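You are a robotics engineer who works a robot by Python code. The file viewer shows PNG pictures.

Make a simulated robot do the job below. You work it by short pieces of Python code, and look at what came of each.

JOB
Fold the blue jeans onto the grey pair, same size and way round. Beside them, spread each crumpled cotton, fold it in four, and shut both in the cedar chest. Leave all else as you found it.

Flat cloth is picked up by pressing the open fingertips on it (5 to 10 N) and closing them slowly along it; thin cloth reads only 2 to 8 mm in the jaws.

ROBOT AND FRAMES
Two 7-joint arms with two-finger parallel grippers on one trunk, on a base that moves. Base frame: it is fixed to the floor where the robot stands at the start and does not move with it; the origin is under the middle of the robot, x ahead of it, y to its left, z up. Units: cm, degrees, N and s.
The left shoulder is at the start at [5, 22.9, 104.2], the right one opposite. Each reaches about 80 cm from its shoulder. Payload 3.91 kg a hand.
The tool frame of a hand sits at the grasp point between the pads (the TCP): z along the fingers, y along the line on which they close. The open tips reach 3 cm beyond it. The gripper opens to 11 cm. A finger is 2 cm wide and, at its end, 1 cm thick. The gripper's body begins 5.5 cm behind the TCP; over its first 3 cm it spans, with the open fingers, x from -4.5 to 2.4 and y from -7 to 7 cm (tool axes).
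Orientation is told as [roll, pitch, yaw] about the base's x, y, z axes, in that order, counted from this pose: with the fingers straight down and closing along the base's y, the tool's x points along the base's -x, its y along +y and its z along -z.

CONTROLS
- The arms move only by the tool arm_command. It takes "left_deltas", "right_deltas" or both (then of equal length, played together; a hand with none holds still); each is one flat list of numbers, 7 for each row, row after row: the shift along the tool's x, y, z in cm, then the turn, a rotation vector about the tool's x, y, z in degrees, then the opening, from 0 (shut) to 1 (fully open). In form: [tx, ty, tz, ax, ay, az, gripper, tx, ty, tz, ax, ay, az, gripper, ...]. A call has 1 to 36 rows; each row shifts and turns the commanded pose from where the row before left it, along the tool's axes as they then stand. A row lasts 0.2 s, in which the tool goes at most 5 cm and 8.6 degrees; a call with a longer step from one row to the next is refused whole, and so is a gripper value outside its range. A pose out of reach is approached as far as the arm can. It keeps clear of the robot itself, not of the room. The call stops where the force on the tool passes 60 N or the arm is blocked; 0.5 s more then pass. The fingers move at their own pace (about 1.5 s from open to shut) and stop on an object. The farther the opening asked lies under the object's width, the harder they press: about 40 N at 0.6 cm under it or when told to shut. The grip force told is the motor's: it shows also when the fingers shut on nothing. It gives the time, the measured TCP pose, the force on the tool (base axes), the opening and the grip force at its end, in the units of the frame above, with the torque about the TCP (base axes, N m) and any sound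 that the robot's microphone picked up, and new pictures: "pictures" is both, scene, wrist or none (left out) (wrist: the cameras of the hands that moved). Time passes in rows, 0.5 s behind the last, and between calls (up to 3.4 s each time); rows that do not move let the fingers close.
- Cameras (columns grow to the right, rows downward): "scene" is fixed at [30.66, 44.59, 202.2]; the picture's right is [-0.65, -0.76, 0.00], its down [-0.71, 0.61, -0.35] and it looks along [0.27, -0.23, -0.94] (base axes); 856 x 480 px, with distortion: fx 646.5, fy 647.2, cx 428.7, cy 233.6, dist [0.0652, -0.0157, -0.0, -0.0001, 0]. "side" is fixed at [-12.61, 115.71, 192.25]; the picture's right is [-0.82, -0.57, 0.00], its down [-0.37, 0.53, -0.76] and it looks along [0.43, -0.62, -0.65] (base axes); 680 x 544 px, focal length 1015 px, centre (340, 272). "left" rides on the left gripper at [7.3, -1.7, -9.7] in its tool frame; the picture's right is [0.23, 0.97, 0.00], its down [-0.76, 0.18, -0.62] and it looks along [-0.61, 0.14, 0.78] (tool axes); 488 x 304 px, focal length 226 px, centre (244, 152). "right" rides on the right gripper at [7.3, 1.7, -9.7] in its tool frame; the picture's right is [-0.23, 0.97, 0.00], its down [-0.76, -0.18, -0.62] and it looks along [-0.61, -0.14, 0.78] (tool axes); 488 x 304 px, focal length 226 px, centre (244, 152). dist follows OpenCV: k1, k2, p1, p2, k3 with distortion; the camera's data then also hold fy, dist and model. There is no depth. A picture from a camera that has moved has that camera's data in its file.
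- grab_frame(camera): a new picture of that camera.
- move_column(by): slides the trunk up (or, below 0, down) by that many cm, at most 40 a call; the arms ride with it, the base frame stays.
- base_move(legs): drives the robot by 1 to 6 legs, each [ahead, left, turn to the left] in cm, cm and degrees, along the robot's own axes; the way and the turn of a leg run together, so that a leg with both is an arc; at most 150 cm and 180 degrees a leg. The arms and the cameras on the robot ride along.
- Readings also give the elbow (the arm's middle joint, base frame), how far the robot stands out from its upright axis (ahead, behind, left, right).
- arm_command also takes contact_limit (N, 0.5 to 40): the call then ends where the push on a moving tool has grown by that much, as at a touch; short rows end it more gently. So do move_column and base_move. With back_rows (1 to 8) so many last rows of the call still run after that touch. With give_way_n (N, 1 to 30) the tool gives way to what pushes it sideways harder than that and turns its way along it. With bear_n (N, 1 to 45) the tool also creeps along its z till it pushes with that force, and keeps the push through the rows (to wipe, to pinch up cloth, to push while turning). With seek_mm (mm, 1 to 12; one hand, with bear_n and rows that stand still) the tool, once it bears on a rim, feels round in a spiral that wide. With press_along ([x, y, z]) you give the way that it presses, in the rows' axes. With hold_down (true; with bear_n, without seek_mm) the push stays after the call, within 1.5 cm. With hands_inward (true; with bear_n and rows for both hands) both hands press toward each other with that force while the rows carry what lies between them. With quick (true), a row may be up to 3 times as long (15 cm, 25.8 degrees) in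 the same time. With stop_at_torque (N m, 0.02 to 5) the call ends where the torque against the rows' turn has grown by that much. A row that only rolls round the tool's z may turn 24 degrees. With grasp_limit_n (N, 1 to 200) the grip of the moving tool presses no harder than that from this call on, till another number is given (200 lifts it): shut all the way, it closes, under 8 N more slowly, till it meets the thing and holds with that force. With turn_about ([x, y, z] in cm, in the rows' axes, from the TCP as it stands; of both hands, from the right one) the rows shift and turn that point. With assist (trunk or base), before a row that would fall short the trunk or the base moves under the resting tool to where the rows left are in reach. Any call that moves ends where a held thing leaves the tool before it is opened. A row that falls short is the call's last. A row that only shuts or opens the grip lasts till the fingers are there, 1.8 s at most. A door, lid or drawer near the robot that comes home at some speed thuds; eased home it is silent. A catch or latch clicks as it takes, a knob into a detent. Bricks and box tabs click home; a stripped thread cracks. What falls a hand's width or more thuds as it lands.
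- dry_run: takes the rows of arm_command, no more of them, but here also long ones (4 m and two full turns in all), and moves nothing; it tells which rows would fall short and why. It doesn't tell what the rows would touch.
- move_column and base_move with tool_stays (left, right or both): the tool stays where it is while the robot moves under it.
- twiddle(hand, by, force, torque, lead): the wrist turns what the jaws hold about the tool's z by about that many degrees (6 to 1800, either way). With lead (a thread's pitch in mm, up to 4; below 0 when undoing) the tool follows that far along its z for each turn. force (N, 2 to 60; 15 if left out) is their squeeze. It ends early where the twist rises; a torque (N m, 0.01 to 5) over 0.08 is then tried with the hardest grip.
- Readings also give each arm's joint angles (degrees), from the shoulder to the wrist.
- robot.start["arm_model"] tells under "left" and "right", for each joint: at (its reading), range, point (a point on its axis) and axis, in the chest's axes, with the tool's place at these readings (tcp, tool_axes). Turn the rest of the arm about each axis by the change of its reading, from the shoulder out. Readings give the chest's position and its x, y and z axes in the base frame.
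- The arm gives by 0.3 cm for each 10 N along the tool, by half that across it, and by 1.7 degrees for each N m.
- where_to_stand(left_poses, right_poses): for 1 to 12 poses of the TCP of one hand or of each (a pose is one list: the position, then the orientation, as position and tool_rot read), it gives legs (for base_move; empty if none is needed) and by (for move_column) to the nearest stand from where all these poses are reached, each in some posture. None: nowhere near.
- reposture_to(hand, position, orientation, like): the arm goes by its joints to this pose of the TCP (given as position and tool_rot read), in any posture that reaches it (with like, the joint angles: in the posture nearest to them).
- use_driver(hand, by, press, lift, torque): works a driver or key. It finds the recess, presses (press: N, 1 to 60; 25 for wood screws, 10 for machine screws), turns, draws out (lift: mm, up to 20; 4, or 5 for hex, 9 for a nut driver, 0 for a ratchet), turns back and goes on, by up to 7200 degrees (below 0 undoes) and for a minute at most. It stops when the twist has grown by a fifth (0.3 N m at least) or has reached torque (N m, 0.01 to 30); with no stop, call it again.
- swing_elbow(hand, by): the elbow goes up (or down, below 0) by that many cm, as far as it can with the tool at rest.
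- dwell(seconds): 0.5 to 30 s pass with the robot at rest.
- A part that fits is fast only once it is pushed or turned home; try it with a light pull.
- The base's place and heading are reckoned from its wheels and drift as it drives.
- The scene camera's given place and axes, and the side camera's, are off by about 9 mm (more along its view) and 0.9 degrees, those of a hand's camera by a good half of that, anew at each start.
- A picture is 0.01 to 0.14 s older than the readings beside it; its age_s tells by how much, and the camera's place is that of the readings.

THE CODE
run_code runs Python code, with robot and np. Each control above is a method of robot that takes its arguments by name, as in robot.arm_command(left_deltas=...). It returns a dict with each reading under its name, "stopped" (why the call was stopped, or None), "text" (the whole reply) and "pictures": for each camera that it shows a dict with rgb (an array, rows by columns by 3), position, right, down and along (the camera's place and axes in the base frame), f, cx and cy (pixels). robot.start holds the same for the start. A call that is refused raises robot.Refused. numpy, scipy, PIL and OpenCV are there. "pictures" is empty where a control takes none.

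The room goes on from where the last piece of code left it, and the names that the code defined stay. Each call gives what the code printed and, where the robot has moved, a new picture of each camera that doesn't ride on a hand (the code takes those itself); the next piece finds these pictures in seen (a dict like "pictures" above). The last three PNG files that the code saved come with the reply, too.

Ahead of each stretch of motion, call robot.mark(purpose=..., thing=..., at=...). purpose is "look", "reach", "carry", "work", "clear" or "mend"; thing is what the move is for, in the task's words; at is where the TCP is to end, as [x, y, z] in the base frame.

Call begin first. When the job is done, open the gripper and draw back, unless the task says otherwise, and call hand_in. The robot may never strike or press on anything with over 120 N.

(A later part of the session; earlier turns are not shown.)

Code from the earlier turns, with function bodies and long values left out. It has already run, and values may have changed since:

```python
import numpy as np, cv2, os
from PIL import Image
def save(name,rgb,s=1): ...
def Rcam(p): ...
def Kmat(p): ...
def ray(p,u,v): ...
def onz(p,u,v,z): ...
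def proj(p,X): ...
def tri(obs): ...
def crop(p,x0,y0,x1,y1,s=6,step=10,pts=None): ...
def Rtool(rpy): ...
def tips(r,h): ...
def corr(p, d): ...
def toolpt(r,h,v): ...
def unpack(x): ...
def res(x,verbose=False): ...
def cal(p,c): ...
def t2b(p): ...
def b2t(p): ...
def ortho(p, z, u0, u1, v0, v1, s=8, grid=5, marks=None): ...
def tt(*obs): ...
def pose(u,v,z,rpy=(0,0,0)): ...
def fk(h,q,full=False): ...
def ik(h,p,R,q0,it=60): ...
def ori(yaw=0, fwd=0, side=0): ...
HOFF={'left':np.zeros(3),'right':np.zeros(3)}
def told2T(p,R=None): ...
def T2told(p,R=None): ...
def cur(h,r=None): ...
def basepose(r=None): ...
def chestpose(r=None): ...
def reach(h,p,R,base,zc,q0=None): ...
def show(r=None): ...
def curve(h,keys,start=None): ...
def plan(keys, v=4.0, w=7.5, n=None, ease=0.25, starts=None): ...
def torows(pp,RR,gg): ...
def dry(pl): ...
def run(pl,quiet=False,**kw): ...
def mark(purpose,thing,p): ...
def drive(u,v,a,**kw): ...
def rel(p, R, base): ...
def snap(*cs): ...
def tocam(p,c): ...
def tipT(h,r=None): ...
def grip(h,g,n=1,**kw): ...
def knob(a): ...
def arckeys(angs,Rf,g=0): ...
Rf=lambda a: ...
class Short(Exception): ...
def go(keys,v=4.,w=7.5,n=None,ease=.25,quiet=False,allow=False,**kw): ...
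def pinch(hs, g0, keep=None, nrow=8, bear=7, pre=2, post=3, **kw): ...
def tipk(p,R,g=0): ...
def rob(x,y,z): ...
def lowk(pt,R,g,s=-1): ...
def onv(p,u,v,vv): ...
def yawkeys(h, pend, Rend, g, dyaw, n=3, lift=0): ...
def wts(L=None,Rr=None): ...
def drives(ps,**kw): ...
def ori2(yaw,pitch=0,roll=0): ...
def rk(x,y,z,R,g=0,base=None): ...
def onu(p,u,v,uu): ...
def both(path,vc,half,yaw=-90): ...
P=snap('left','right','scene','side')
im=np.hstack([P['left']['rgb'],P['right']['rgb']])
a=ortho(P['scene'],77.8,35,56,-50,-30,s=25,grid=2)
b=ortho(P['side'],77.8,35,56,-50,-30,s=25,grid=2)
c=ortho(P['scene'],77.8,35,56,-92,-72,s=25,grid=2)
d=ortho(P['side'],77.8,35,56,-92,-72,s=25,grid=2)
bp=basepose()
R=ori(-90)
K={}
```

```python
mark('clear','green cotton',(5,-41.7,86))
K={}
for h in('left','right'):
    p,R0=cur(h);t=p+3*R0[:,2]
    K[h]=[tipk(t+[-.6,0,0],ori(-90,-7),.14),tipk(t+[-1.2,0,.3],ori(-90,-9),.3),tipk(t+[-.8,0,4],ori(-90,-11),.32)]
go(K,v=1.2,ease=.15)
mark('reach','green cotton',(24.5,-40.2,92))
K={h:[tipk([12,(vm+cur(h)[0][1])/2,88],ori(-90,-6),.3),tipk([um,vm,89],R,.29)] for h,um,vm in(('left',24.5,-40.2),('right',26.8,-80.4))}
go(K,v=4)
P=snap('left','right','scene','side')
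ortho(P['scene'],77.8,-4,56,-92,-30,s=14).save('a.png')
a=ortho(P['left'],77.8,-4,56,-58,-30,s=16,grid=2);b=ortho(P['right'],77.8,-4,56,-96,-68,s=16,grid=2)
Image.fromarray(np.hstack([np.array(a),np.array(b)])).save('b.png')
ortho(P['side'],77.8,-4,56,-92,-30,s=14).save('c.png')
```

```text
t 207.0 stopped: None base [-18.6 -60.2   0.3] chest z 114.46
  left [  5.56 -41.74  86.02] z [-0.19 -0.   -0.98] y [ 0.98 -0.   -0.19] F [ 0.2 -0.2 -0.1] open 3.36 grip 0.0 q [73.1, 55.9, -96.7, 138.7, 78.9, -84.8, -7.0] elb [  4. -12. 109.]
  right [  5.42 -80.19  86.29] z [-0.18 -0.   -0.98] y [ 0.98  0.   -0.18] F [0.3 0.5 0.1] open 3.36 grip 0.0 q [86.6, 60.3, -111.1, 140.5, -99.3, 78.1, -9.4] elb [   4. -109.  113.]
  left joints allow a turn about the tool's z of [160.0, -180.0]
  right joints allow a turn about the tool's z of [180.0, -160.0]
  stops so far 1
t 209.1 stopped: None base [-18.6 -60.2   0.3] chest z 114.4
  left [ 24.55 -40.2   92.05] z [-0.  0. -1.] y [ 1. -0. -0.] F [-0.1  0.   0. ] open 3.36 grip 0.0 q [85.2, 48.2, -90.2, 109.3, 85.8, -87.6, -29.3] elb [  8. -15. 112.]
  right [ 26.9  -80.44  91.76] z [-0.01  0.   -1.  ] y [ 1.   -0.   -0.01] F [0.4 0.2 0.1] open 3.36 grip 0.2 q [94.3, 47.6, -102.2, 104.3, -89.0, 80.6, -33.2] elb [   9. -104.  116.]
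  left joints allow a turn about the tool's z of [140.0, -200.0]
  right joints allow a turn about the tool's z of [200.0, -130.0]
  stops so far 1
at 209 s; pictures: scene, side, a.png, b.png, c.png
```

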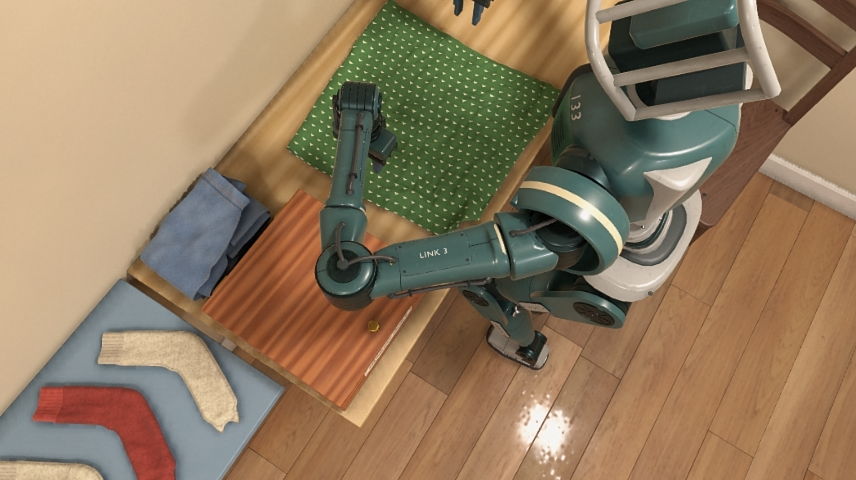

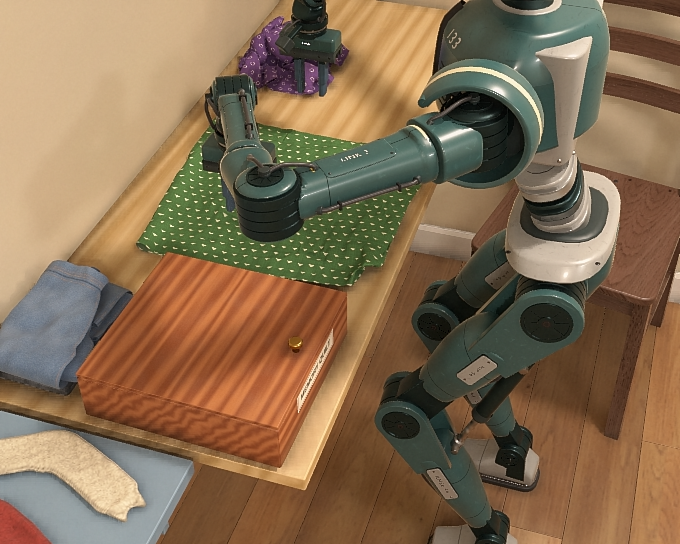

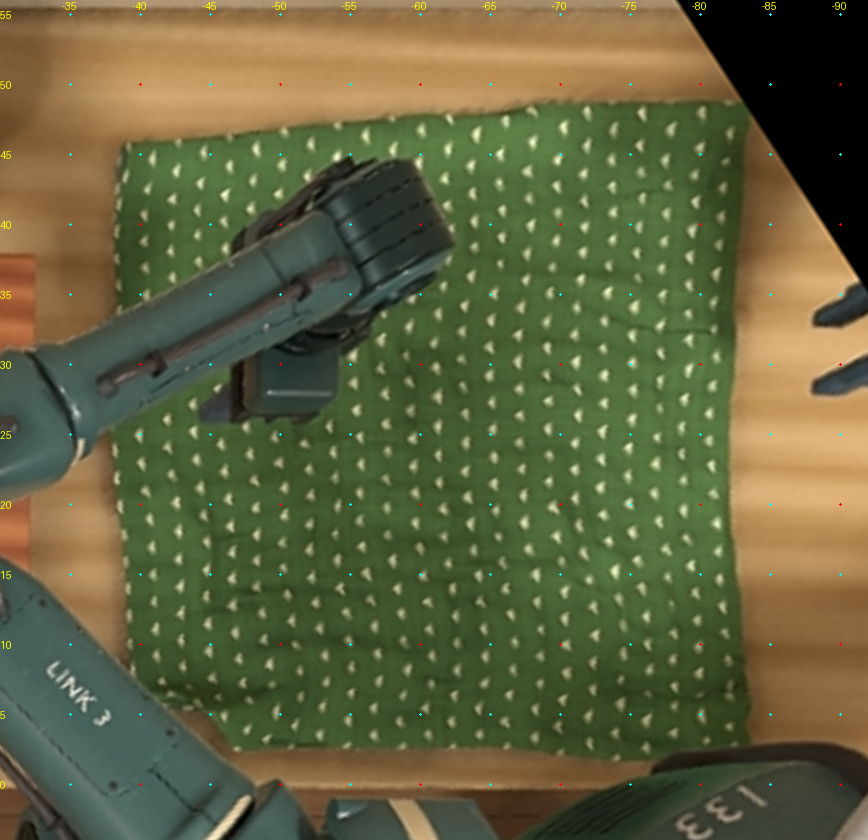

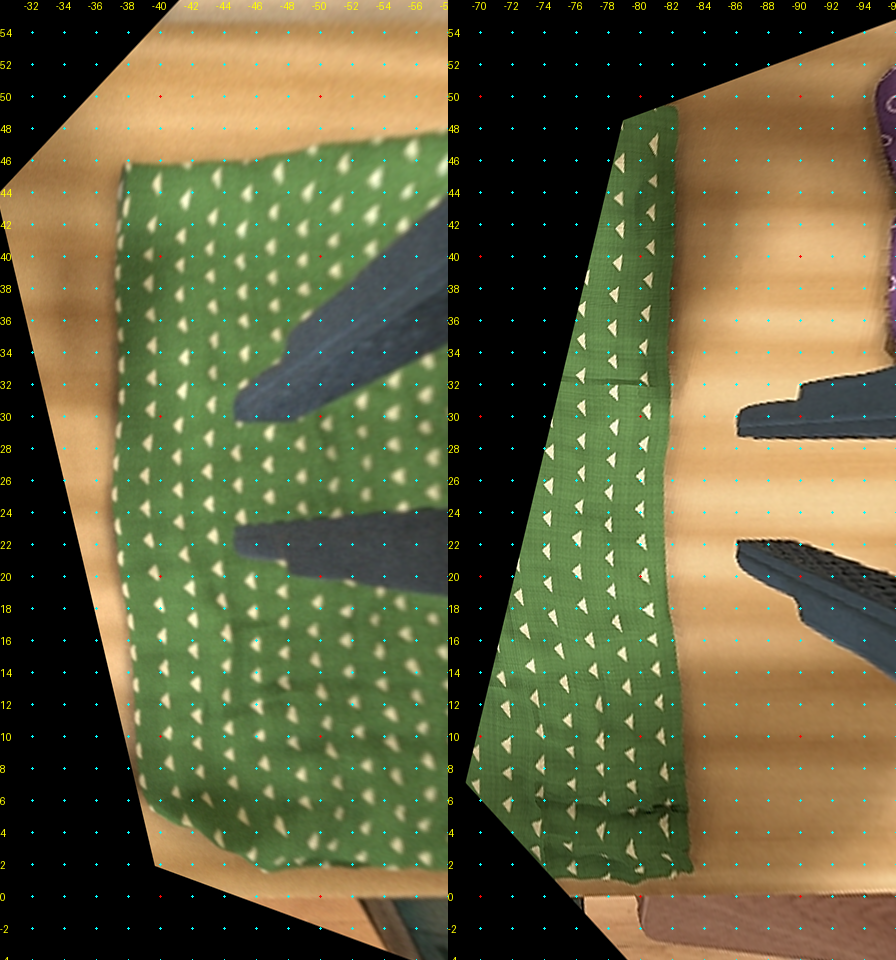

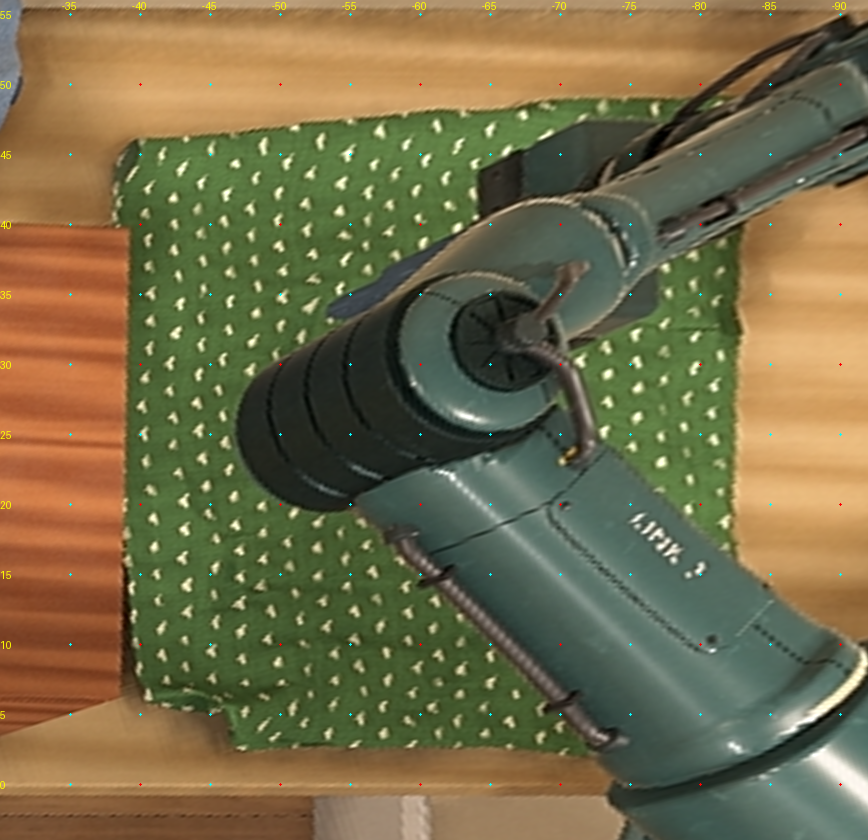

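```python
crop(P['left'],0,0,200,160,s=6,step=20).save('a.png')
crop(P['side'],320,240,410,310,s=12).save('b.png')
crop(P['scene'],410,185,500,250,s=12).save('c.png')
```

```text
at 209 s; pictures: a.png, b.png, c.png
```

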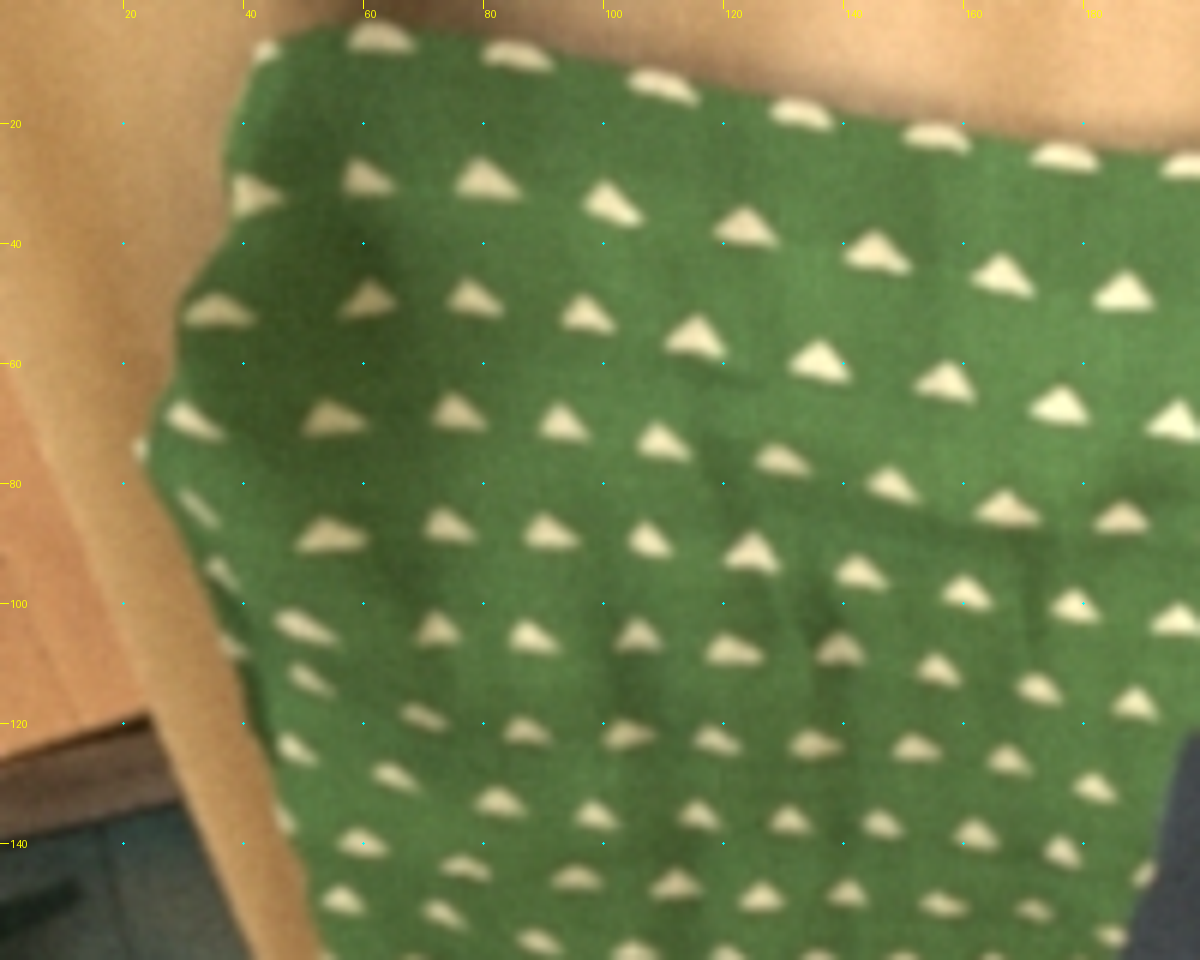

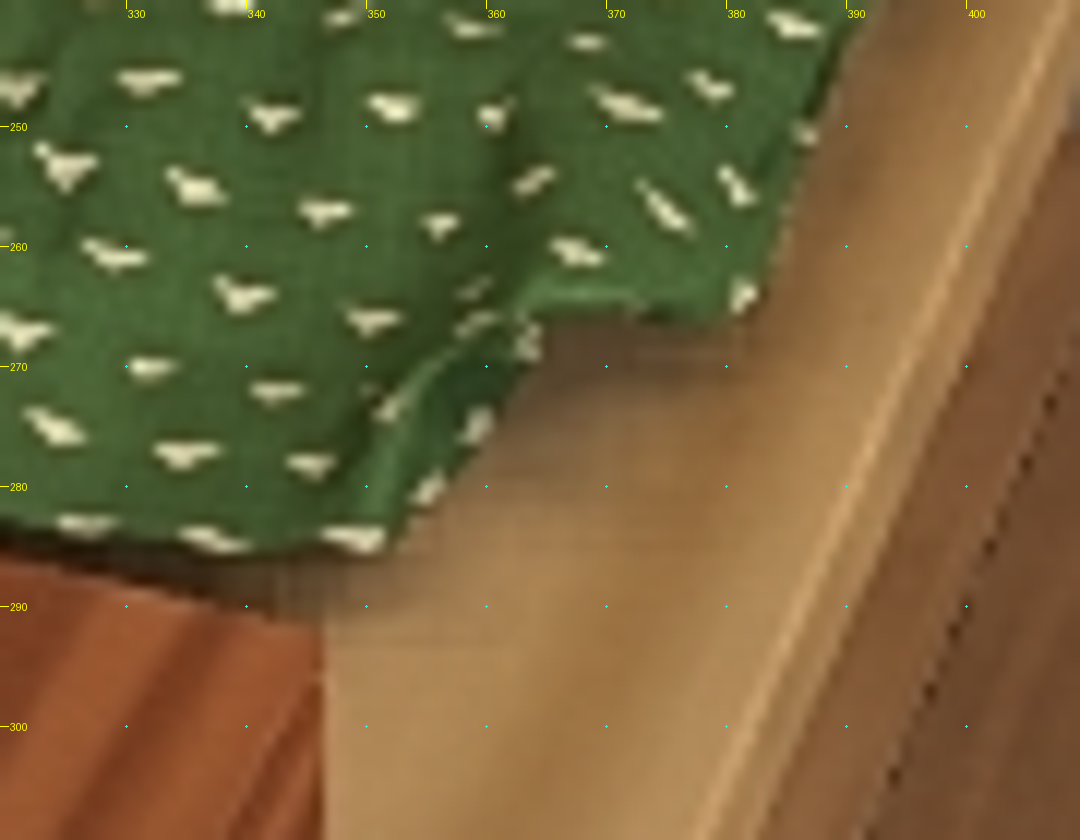

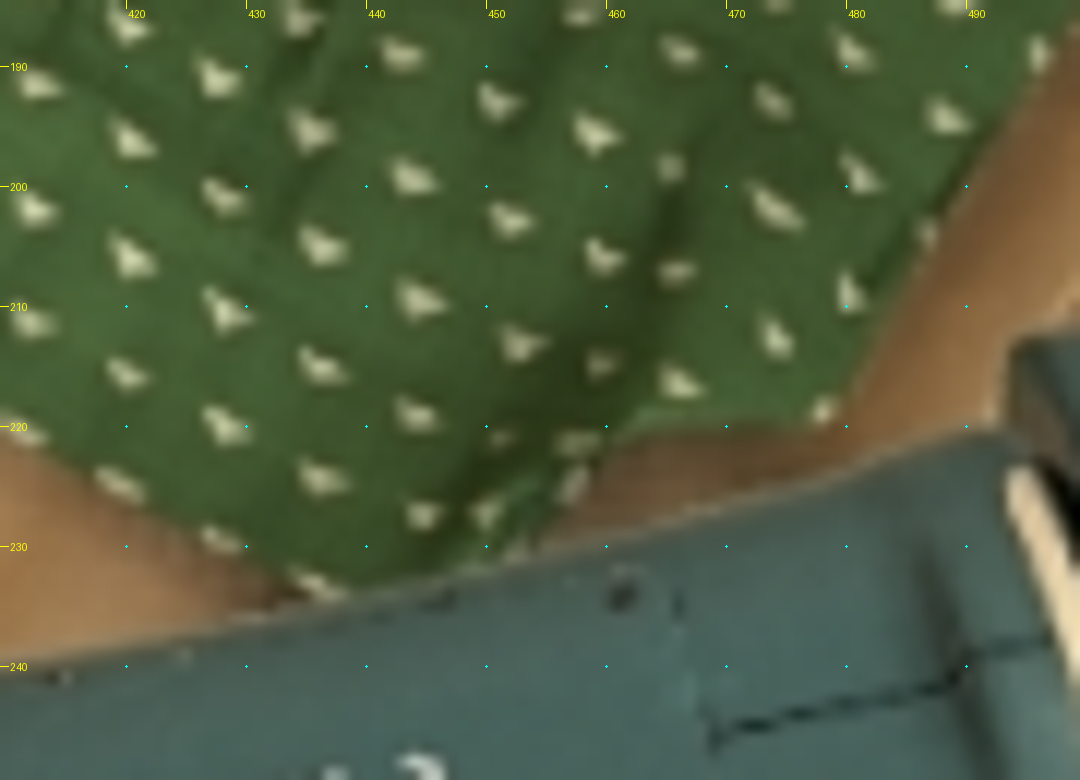

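```python
save('a.png',P['left']['rgb'],3)
crop(P['side'],125,215,215,275,s=13).save('b.png')
save('c.png',P['right']['rgb'],3)
```

```text
at 209 s; pictures: a.png, b.png, c.png
```

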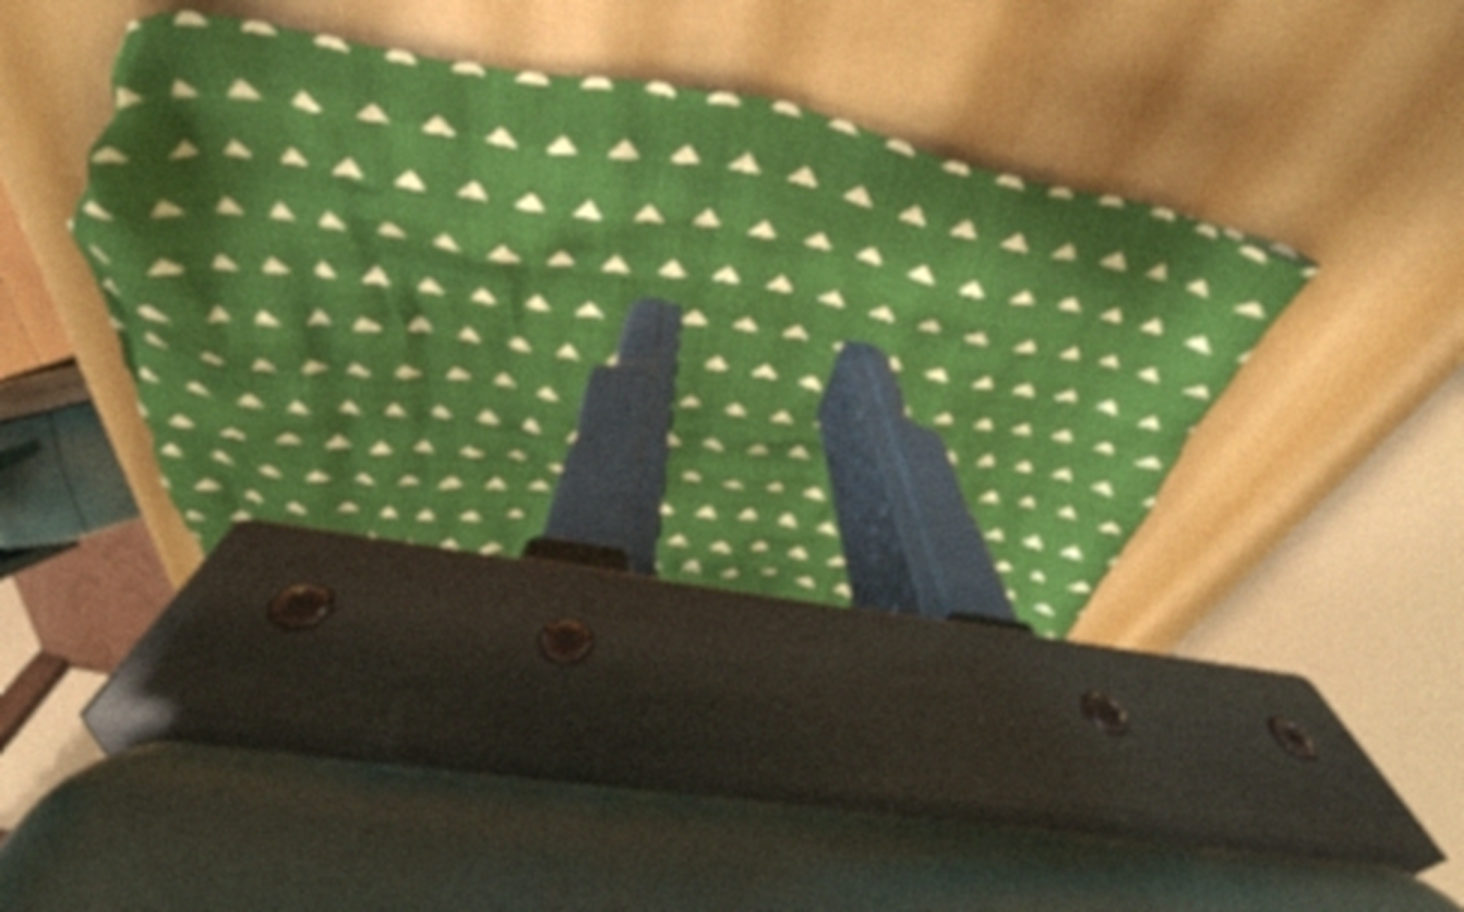

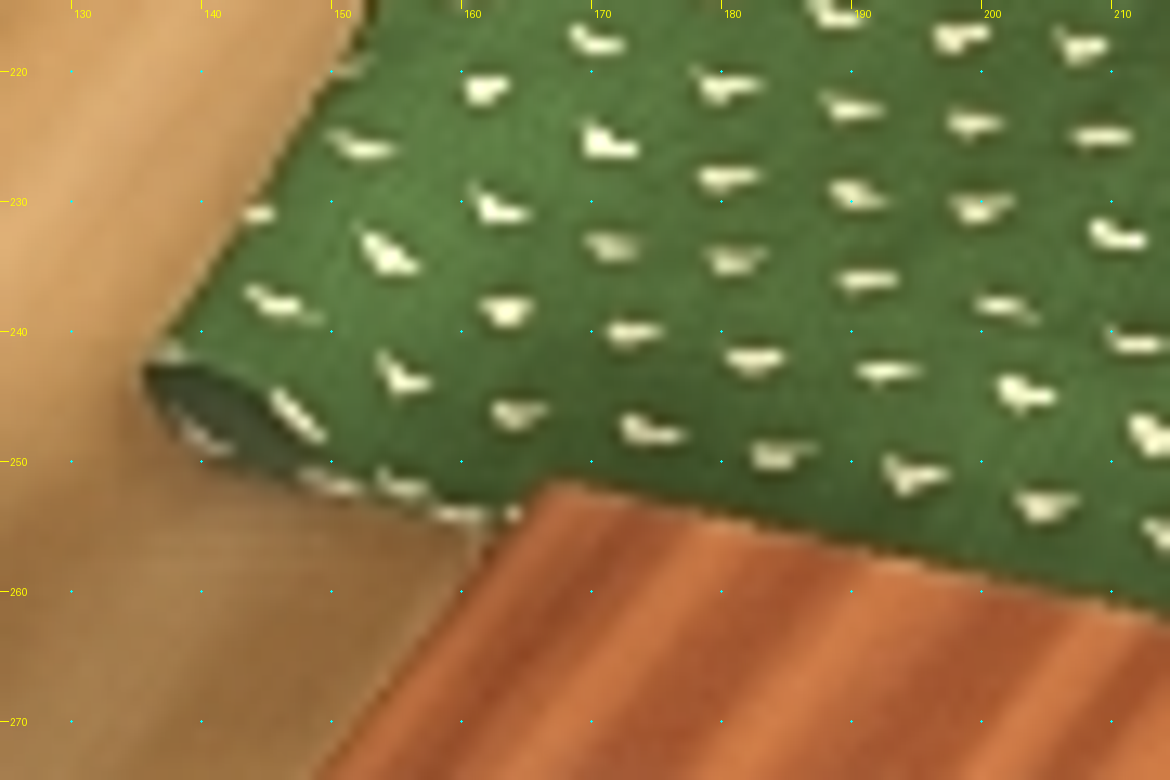

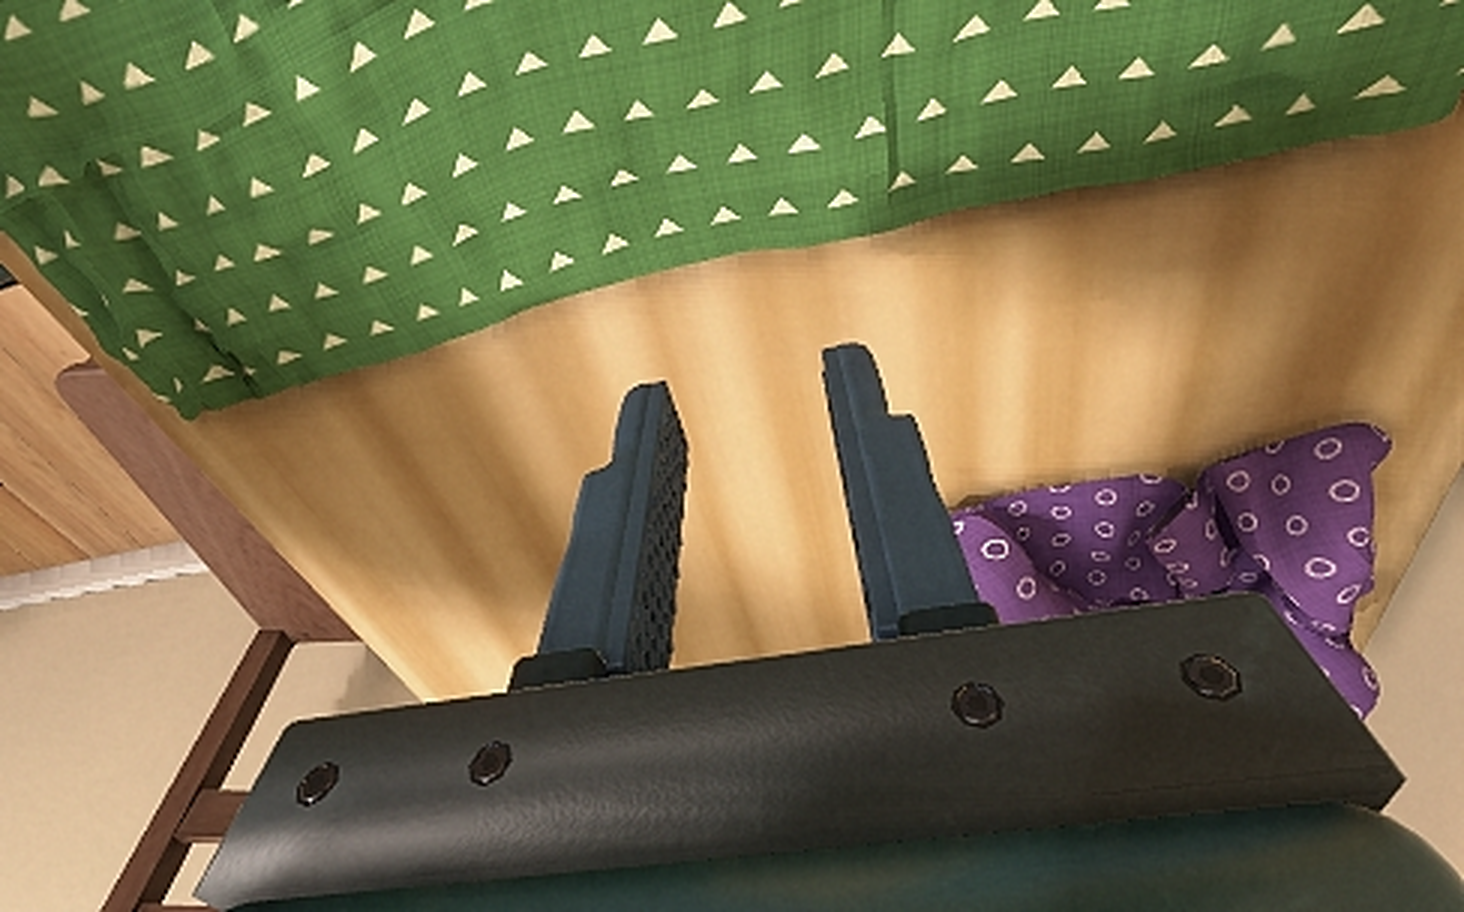

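```python
def pr(pic,X): return proj(pic,t2b(np.array(X)))
a=crop(P['left'],190,80,330,160,s=7,step=20,pts=pr(P['left'],tipT('left')))
b=crop(P['right'],170,100,310,180,s=7,step=20,pts=pr(P['right'],tipT('right')))
Image.fromarray(np.vstack([np.array(a),np.array(b)])).save('a.png')
a=crop(P['scene'],440,0,500,45,s=12,pts=pr(P['scene'],tipT('right')));b=crop(P['scene'],345,135,405,180,s=12,pts=pr(P['scene'],tipT('left')))
c=crop(P['side'],280,60,340,105,s=12,pts=pr(P['side'],tipT('right')));d=crop(P['side'],200,175,260,220,s=12,pts=pr(P['side'],tipT('left')))
Image.fromarray(np.vstack([np.hstack([np.array(a),np.array(b)]),np.hstack([np.array(c),np.array(d)])])).save('b.png')
```

```text
at 209 s; pictures: a.png, b.png
```

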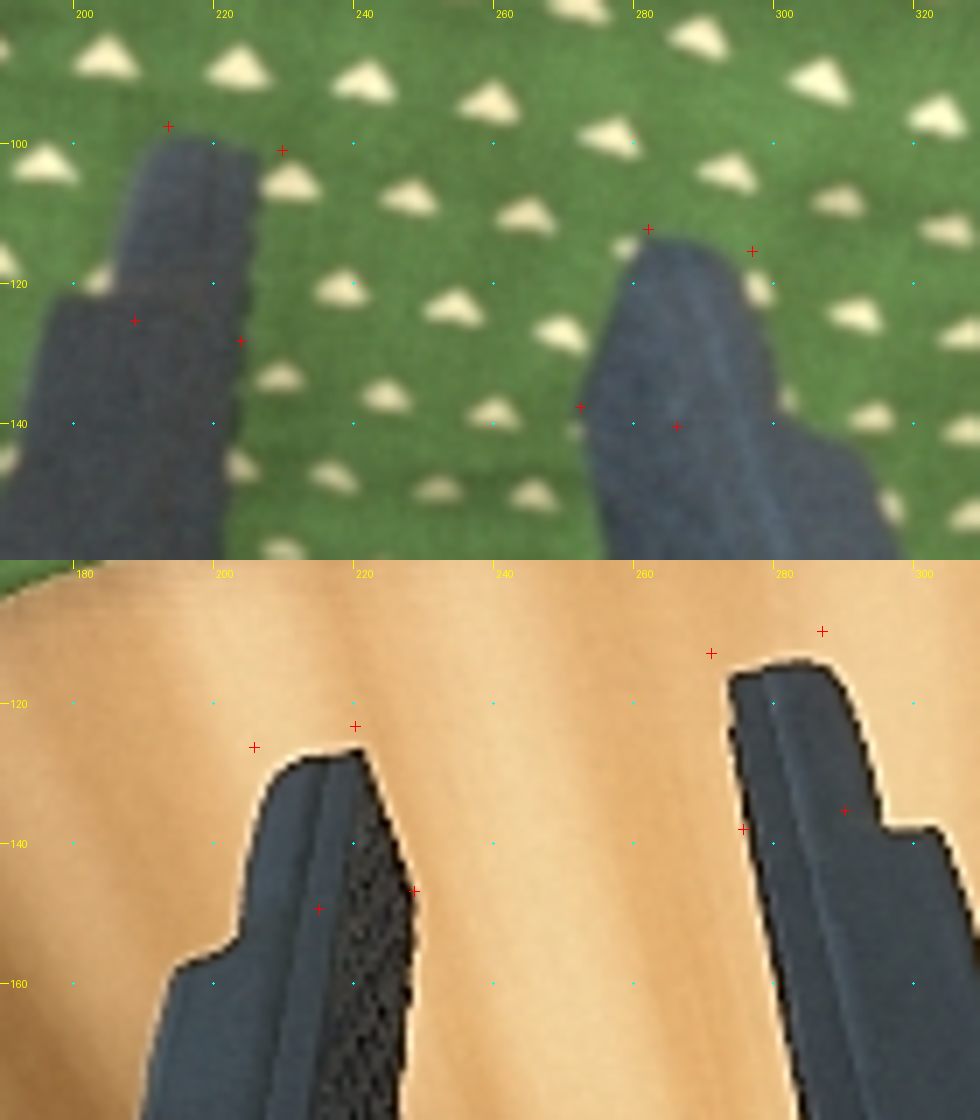

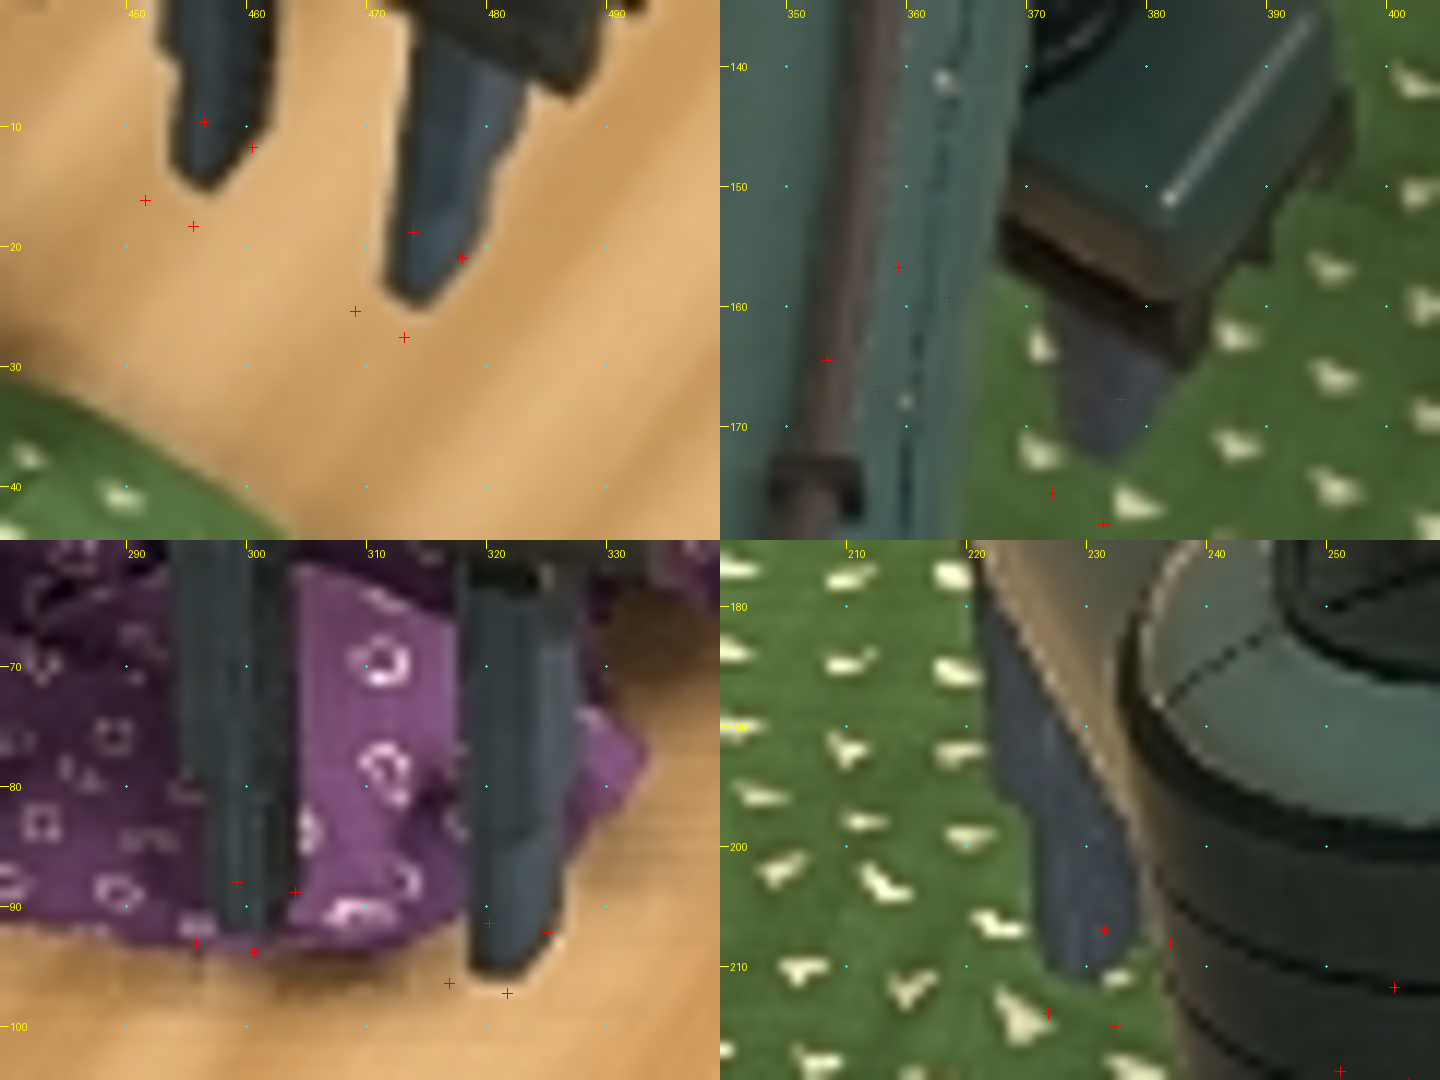

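```python
HOFF['left']=np.array([.15,-.7,0]);HOFF['right']=np.array([.1,-.5,0])
mark('reach','green cotton',(23.3,-39.6,81.2))
K={h:[tipk([u,v,81],R,.29),tipk([u,v,78.6],R,.29)] for h,u,v in(('left',23.3,-39.7),('right',26.1,-80.5))}
go(K,v=2.5,ease=.35)
mark('work','green cotton',(23.3,-39.6,81.2))
r=pinch(['left','right'],.29,nrow=7,bear=7)
P=snap('left','right')
save('a.png',np.hstack([P['left']['rgb'],P['right']['rgb']]),2)
```

```text
t 211.0 stopped: None base [-18.6 -60.2   0.3] chest z 114.58
  left [ 23.27 -39.72  81.55] z [ 0. -0. -1.] y [1.   0.01 0.  ] F [-0.1  0.   0.2] open 3.36 grip 0.0 q [73.4, 49.1, -95.3, 107.0, 74.0, -76.2, -29.7] elb [  7. -15. 108.]
  right [ 26.01 -80.57  81.61] z [-0. -0. -1.] y [ 1. -0. -0.] F [0.5 0.2 0.3] open 3.36 grip 0.1 q [83.8, 44.5, -107.6, 101.0, -99.1, 69.7, -30.5] elb [  10. -103.  111.]
  left joints allow a turn about the tool's z of [140.0, -210.0]
  right joints allow a turn about the tool's z of [200.0, -140.0]
  stops so far 1
t 218.3 stopped: stopped in row 8 (right hand): the held thing left the tool; the commanded pose is now the measured one base [-18.6 -60.2   0.3] chest z 114.55
  left [ 23.27 -39.78  80.93] z [ 0.01 -0.   -1.  ] y [1.   0.   0.01] F [-0.2 -0.   0.2] open 0.22 grip 2.4 q [72.6, 48.8, -95.4, 106.8, 72.8, -75.6, -29.5] elb [  7. -15. 108.]
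  right [ 26.03 -80.49  81.27] z [ 0.  0. -1.] y [1. 0. 0.] F [0.6 0.2 0.6] open 0.4 grip 0.3 q [83.2, 44.4, -107.4, 100.7, -99.3, 69.3, -31.0] elb [  10. -103.  111.]
  left_mean force [-0.73, 0.31, 6.12]
  right_mean force [0.12, -0.69, 6.44]
  left joints allow a turn about the tool's z of [140.0, -210.0]
  right joints allow a turn about the tool's z of [200.0, -140.0]
  stops so far 1
  stopped in row 8 (right hand) the held thing left the tool; the commanded pose is now the measured one
at 219 s; pictures: scene, side, a.png
```

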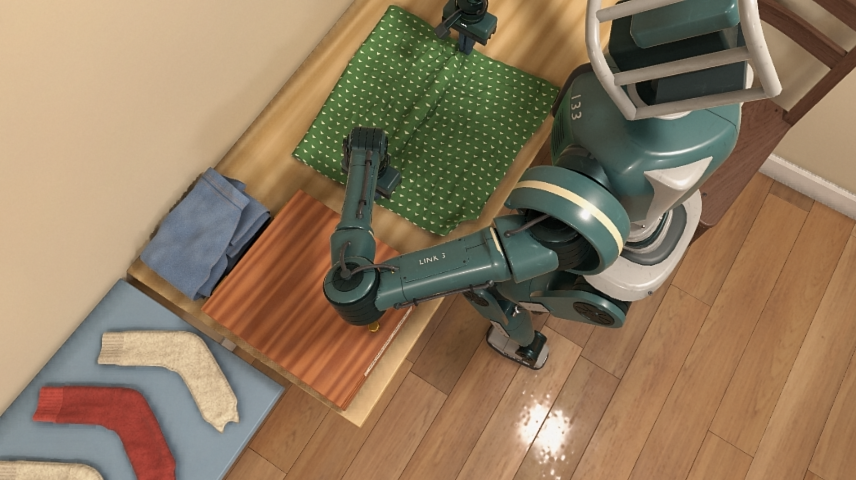

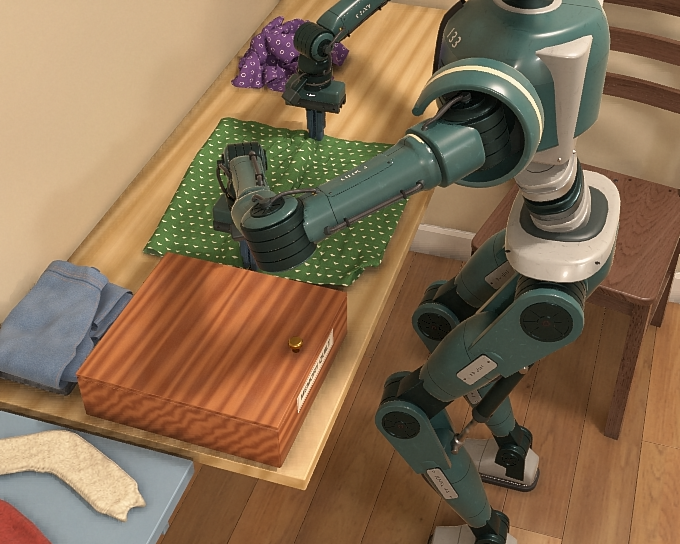

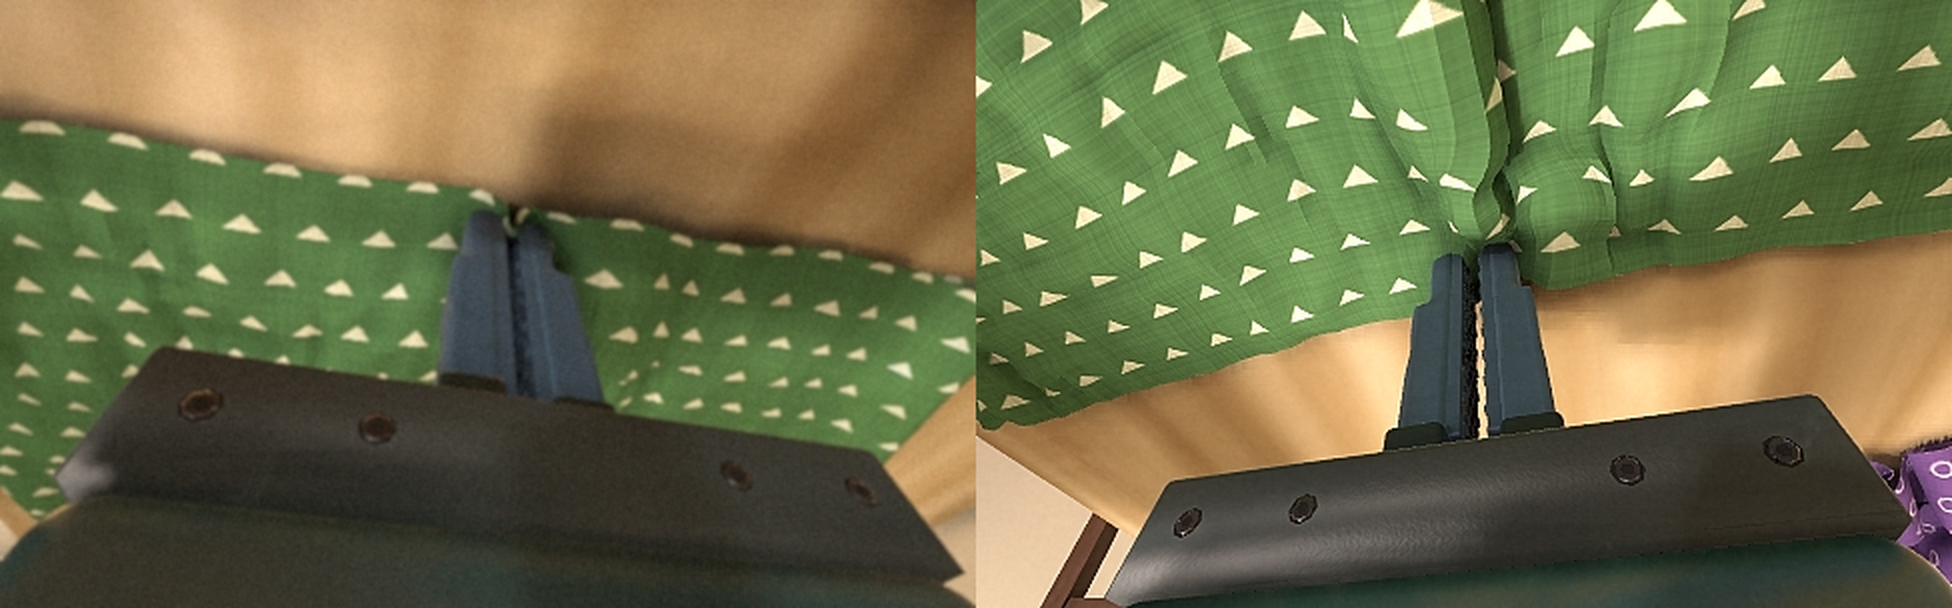

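```python
r=grip(['left','right'],0.,n=3)
P=snap('left','right')
save('a.png',np.hstack([P['left']['rgb'],P['right']['rgb']]),2)
```

```text
t 219.5 stopped: None base [-18.6 -60.2   0.3] chest z 114.58
  left [ 23.31 -39.73  80.93] z [ 0.01 -0.   -1.  ] y [1.   0.   0.01] F [0.  0.  0.1] open 0.16 grip 40.2 q [72.6, 48.8, -95.4, 106.7, 72.8, -75.5, -29.6] elb [  7. -15. 108.]
  right [ 26.07 -80.45  81.24] z [-0.  0. -1.] y [ 1.  0. -0.] F [0.5 0.4 2.5] open 0.16 grip 39.4 q [83.1, 44.3, -107.4, 100.5, -99.4, 69.2, -31.0] elb [  10. -103.  111.]
  left_mean force [-0.05, -0.14, 0.55]
  right_mean force [0.39, 0.21, 2.19]
  left joints allow a turn about the tool's z of [140.0, -210.0]
  right joints allow a turn about the tool's z of [200.0, -140.0]
  stops so far 1
at 220 s; pictures: scene, side, a.png
```

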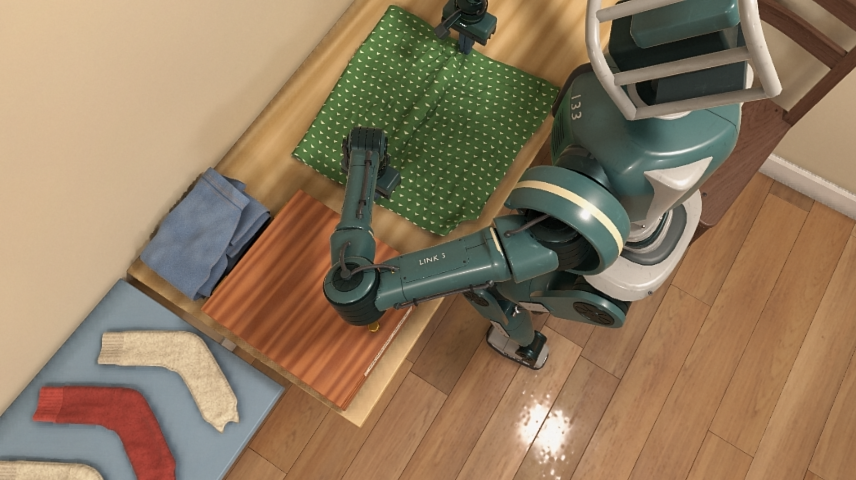

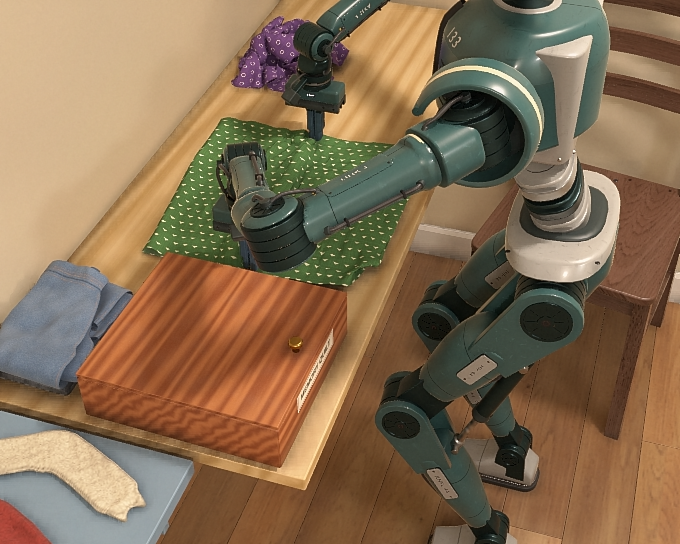

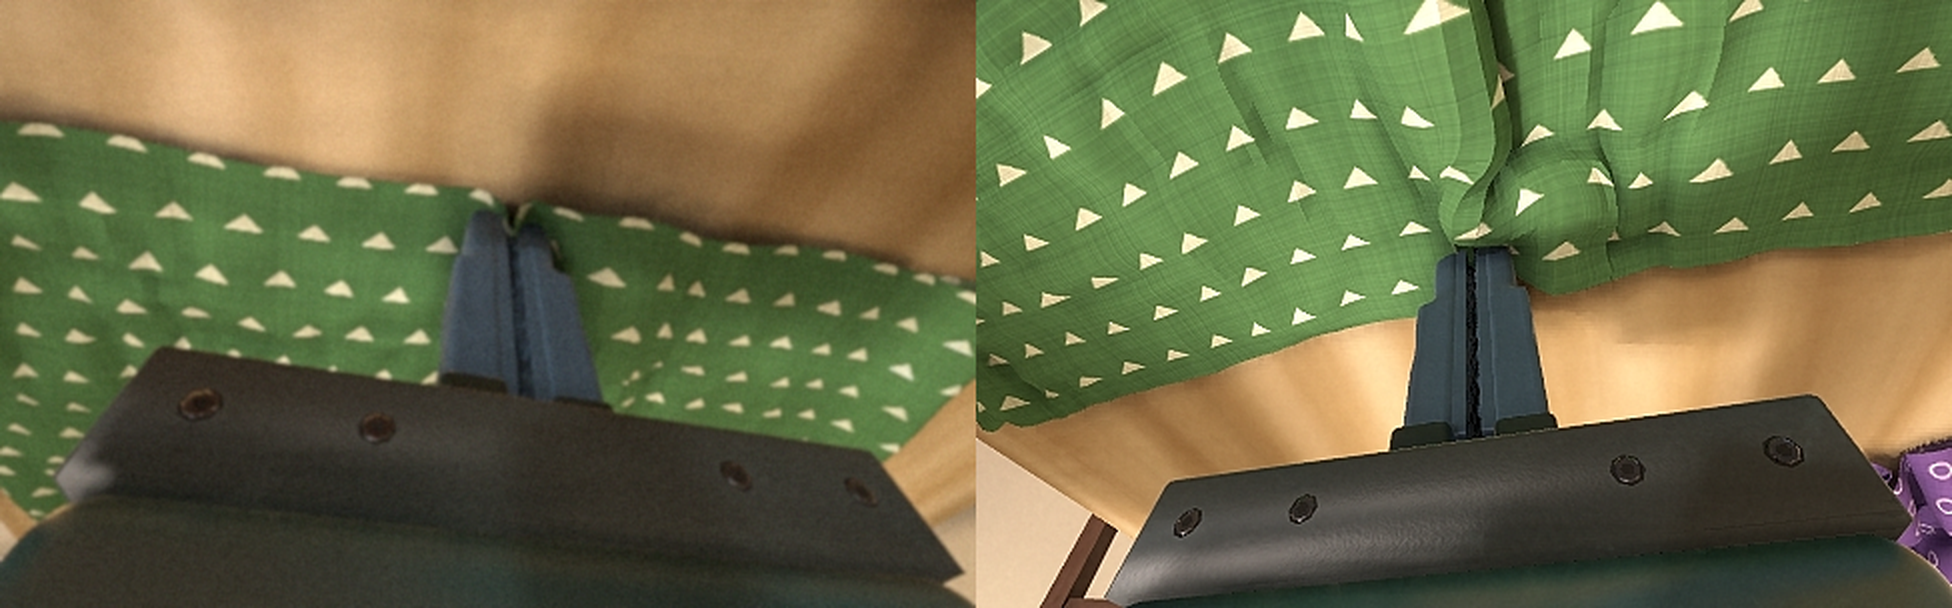

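```python
def dry(keys,v=4.,w=7.5):
    pl=plan(keys,v,w,None,.25)
    rows={h:torows(*x) for h,x in pl.items()};N=len(list(rows.values())[0])
    if N>36:
        idx=np.unique(np.linspace(0,N,37).round().astype(int));rows={h:torows(*[a[idx] for a in x]) for h,x in pl.items()}
    d=robot.dry_run(**{h+'_deltas':[float(x) for x in a.ravel()] for h,a in rows.items()})
    print(N,d['text'][:600]);return d
up=[(26.5,86,2,20.5),(31,97,9),(36,103.5,16)]
dn=[(35,100,17),(28,92.6,16),(20,84.8,14),(16,81,13),(14.5,79.2,13)]
K=both(up+dn,-60.1,20.6);dry(K)
K2={'left':K['left']+[tipk([15,-42,88],ori(-80,5),.3),tipk([14.5,-60,86],ori(0),.3),tipk([14.5,-60,78.5],ori(0),.3)],
    'right':K['right']+[tipk([18,-80,88],ori(-80,5),.3),tipk([35,-60,86],ori(0),.3),tipk([35,-60,78.5],ori(0),.3)]}
dry(K2)
K3={'left':K2['left']+[tipk([16,-58,92],ori(-5),0),tipk([20,-54,104],ori(-35,5),0),tipk([27,-49.8,110],ori(-90,12),0)],
    'right':K2['right']+[tipk([36,-60,92],ori(-5),0),tipk([36.5,-65.7,104],ori(-35,5),0),tipk([27,-70.2,110],ori(-90,12),0)]}
dry(K3)
```

```text
22 every row is in reach
41 every row is in reach
65 every row is in reach
at 220 s; pictures: scene, side
```

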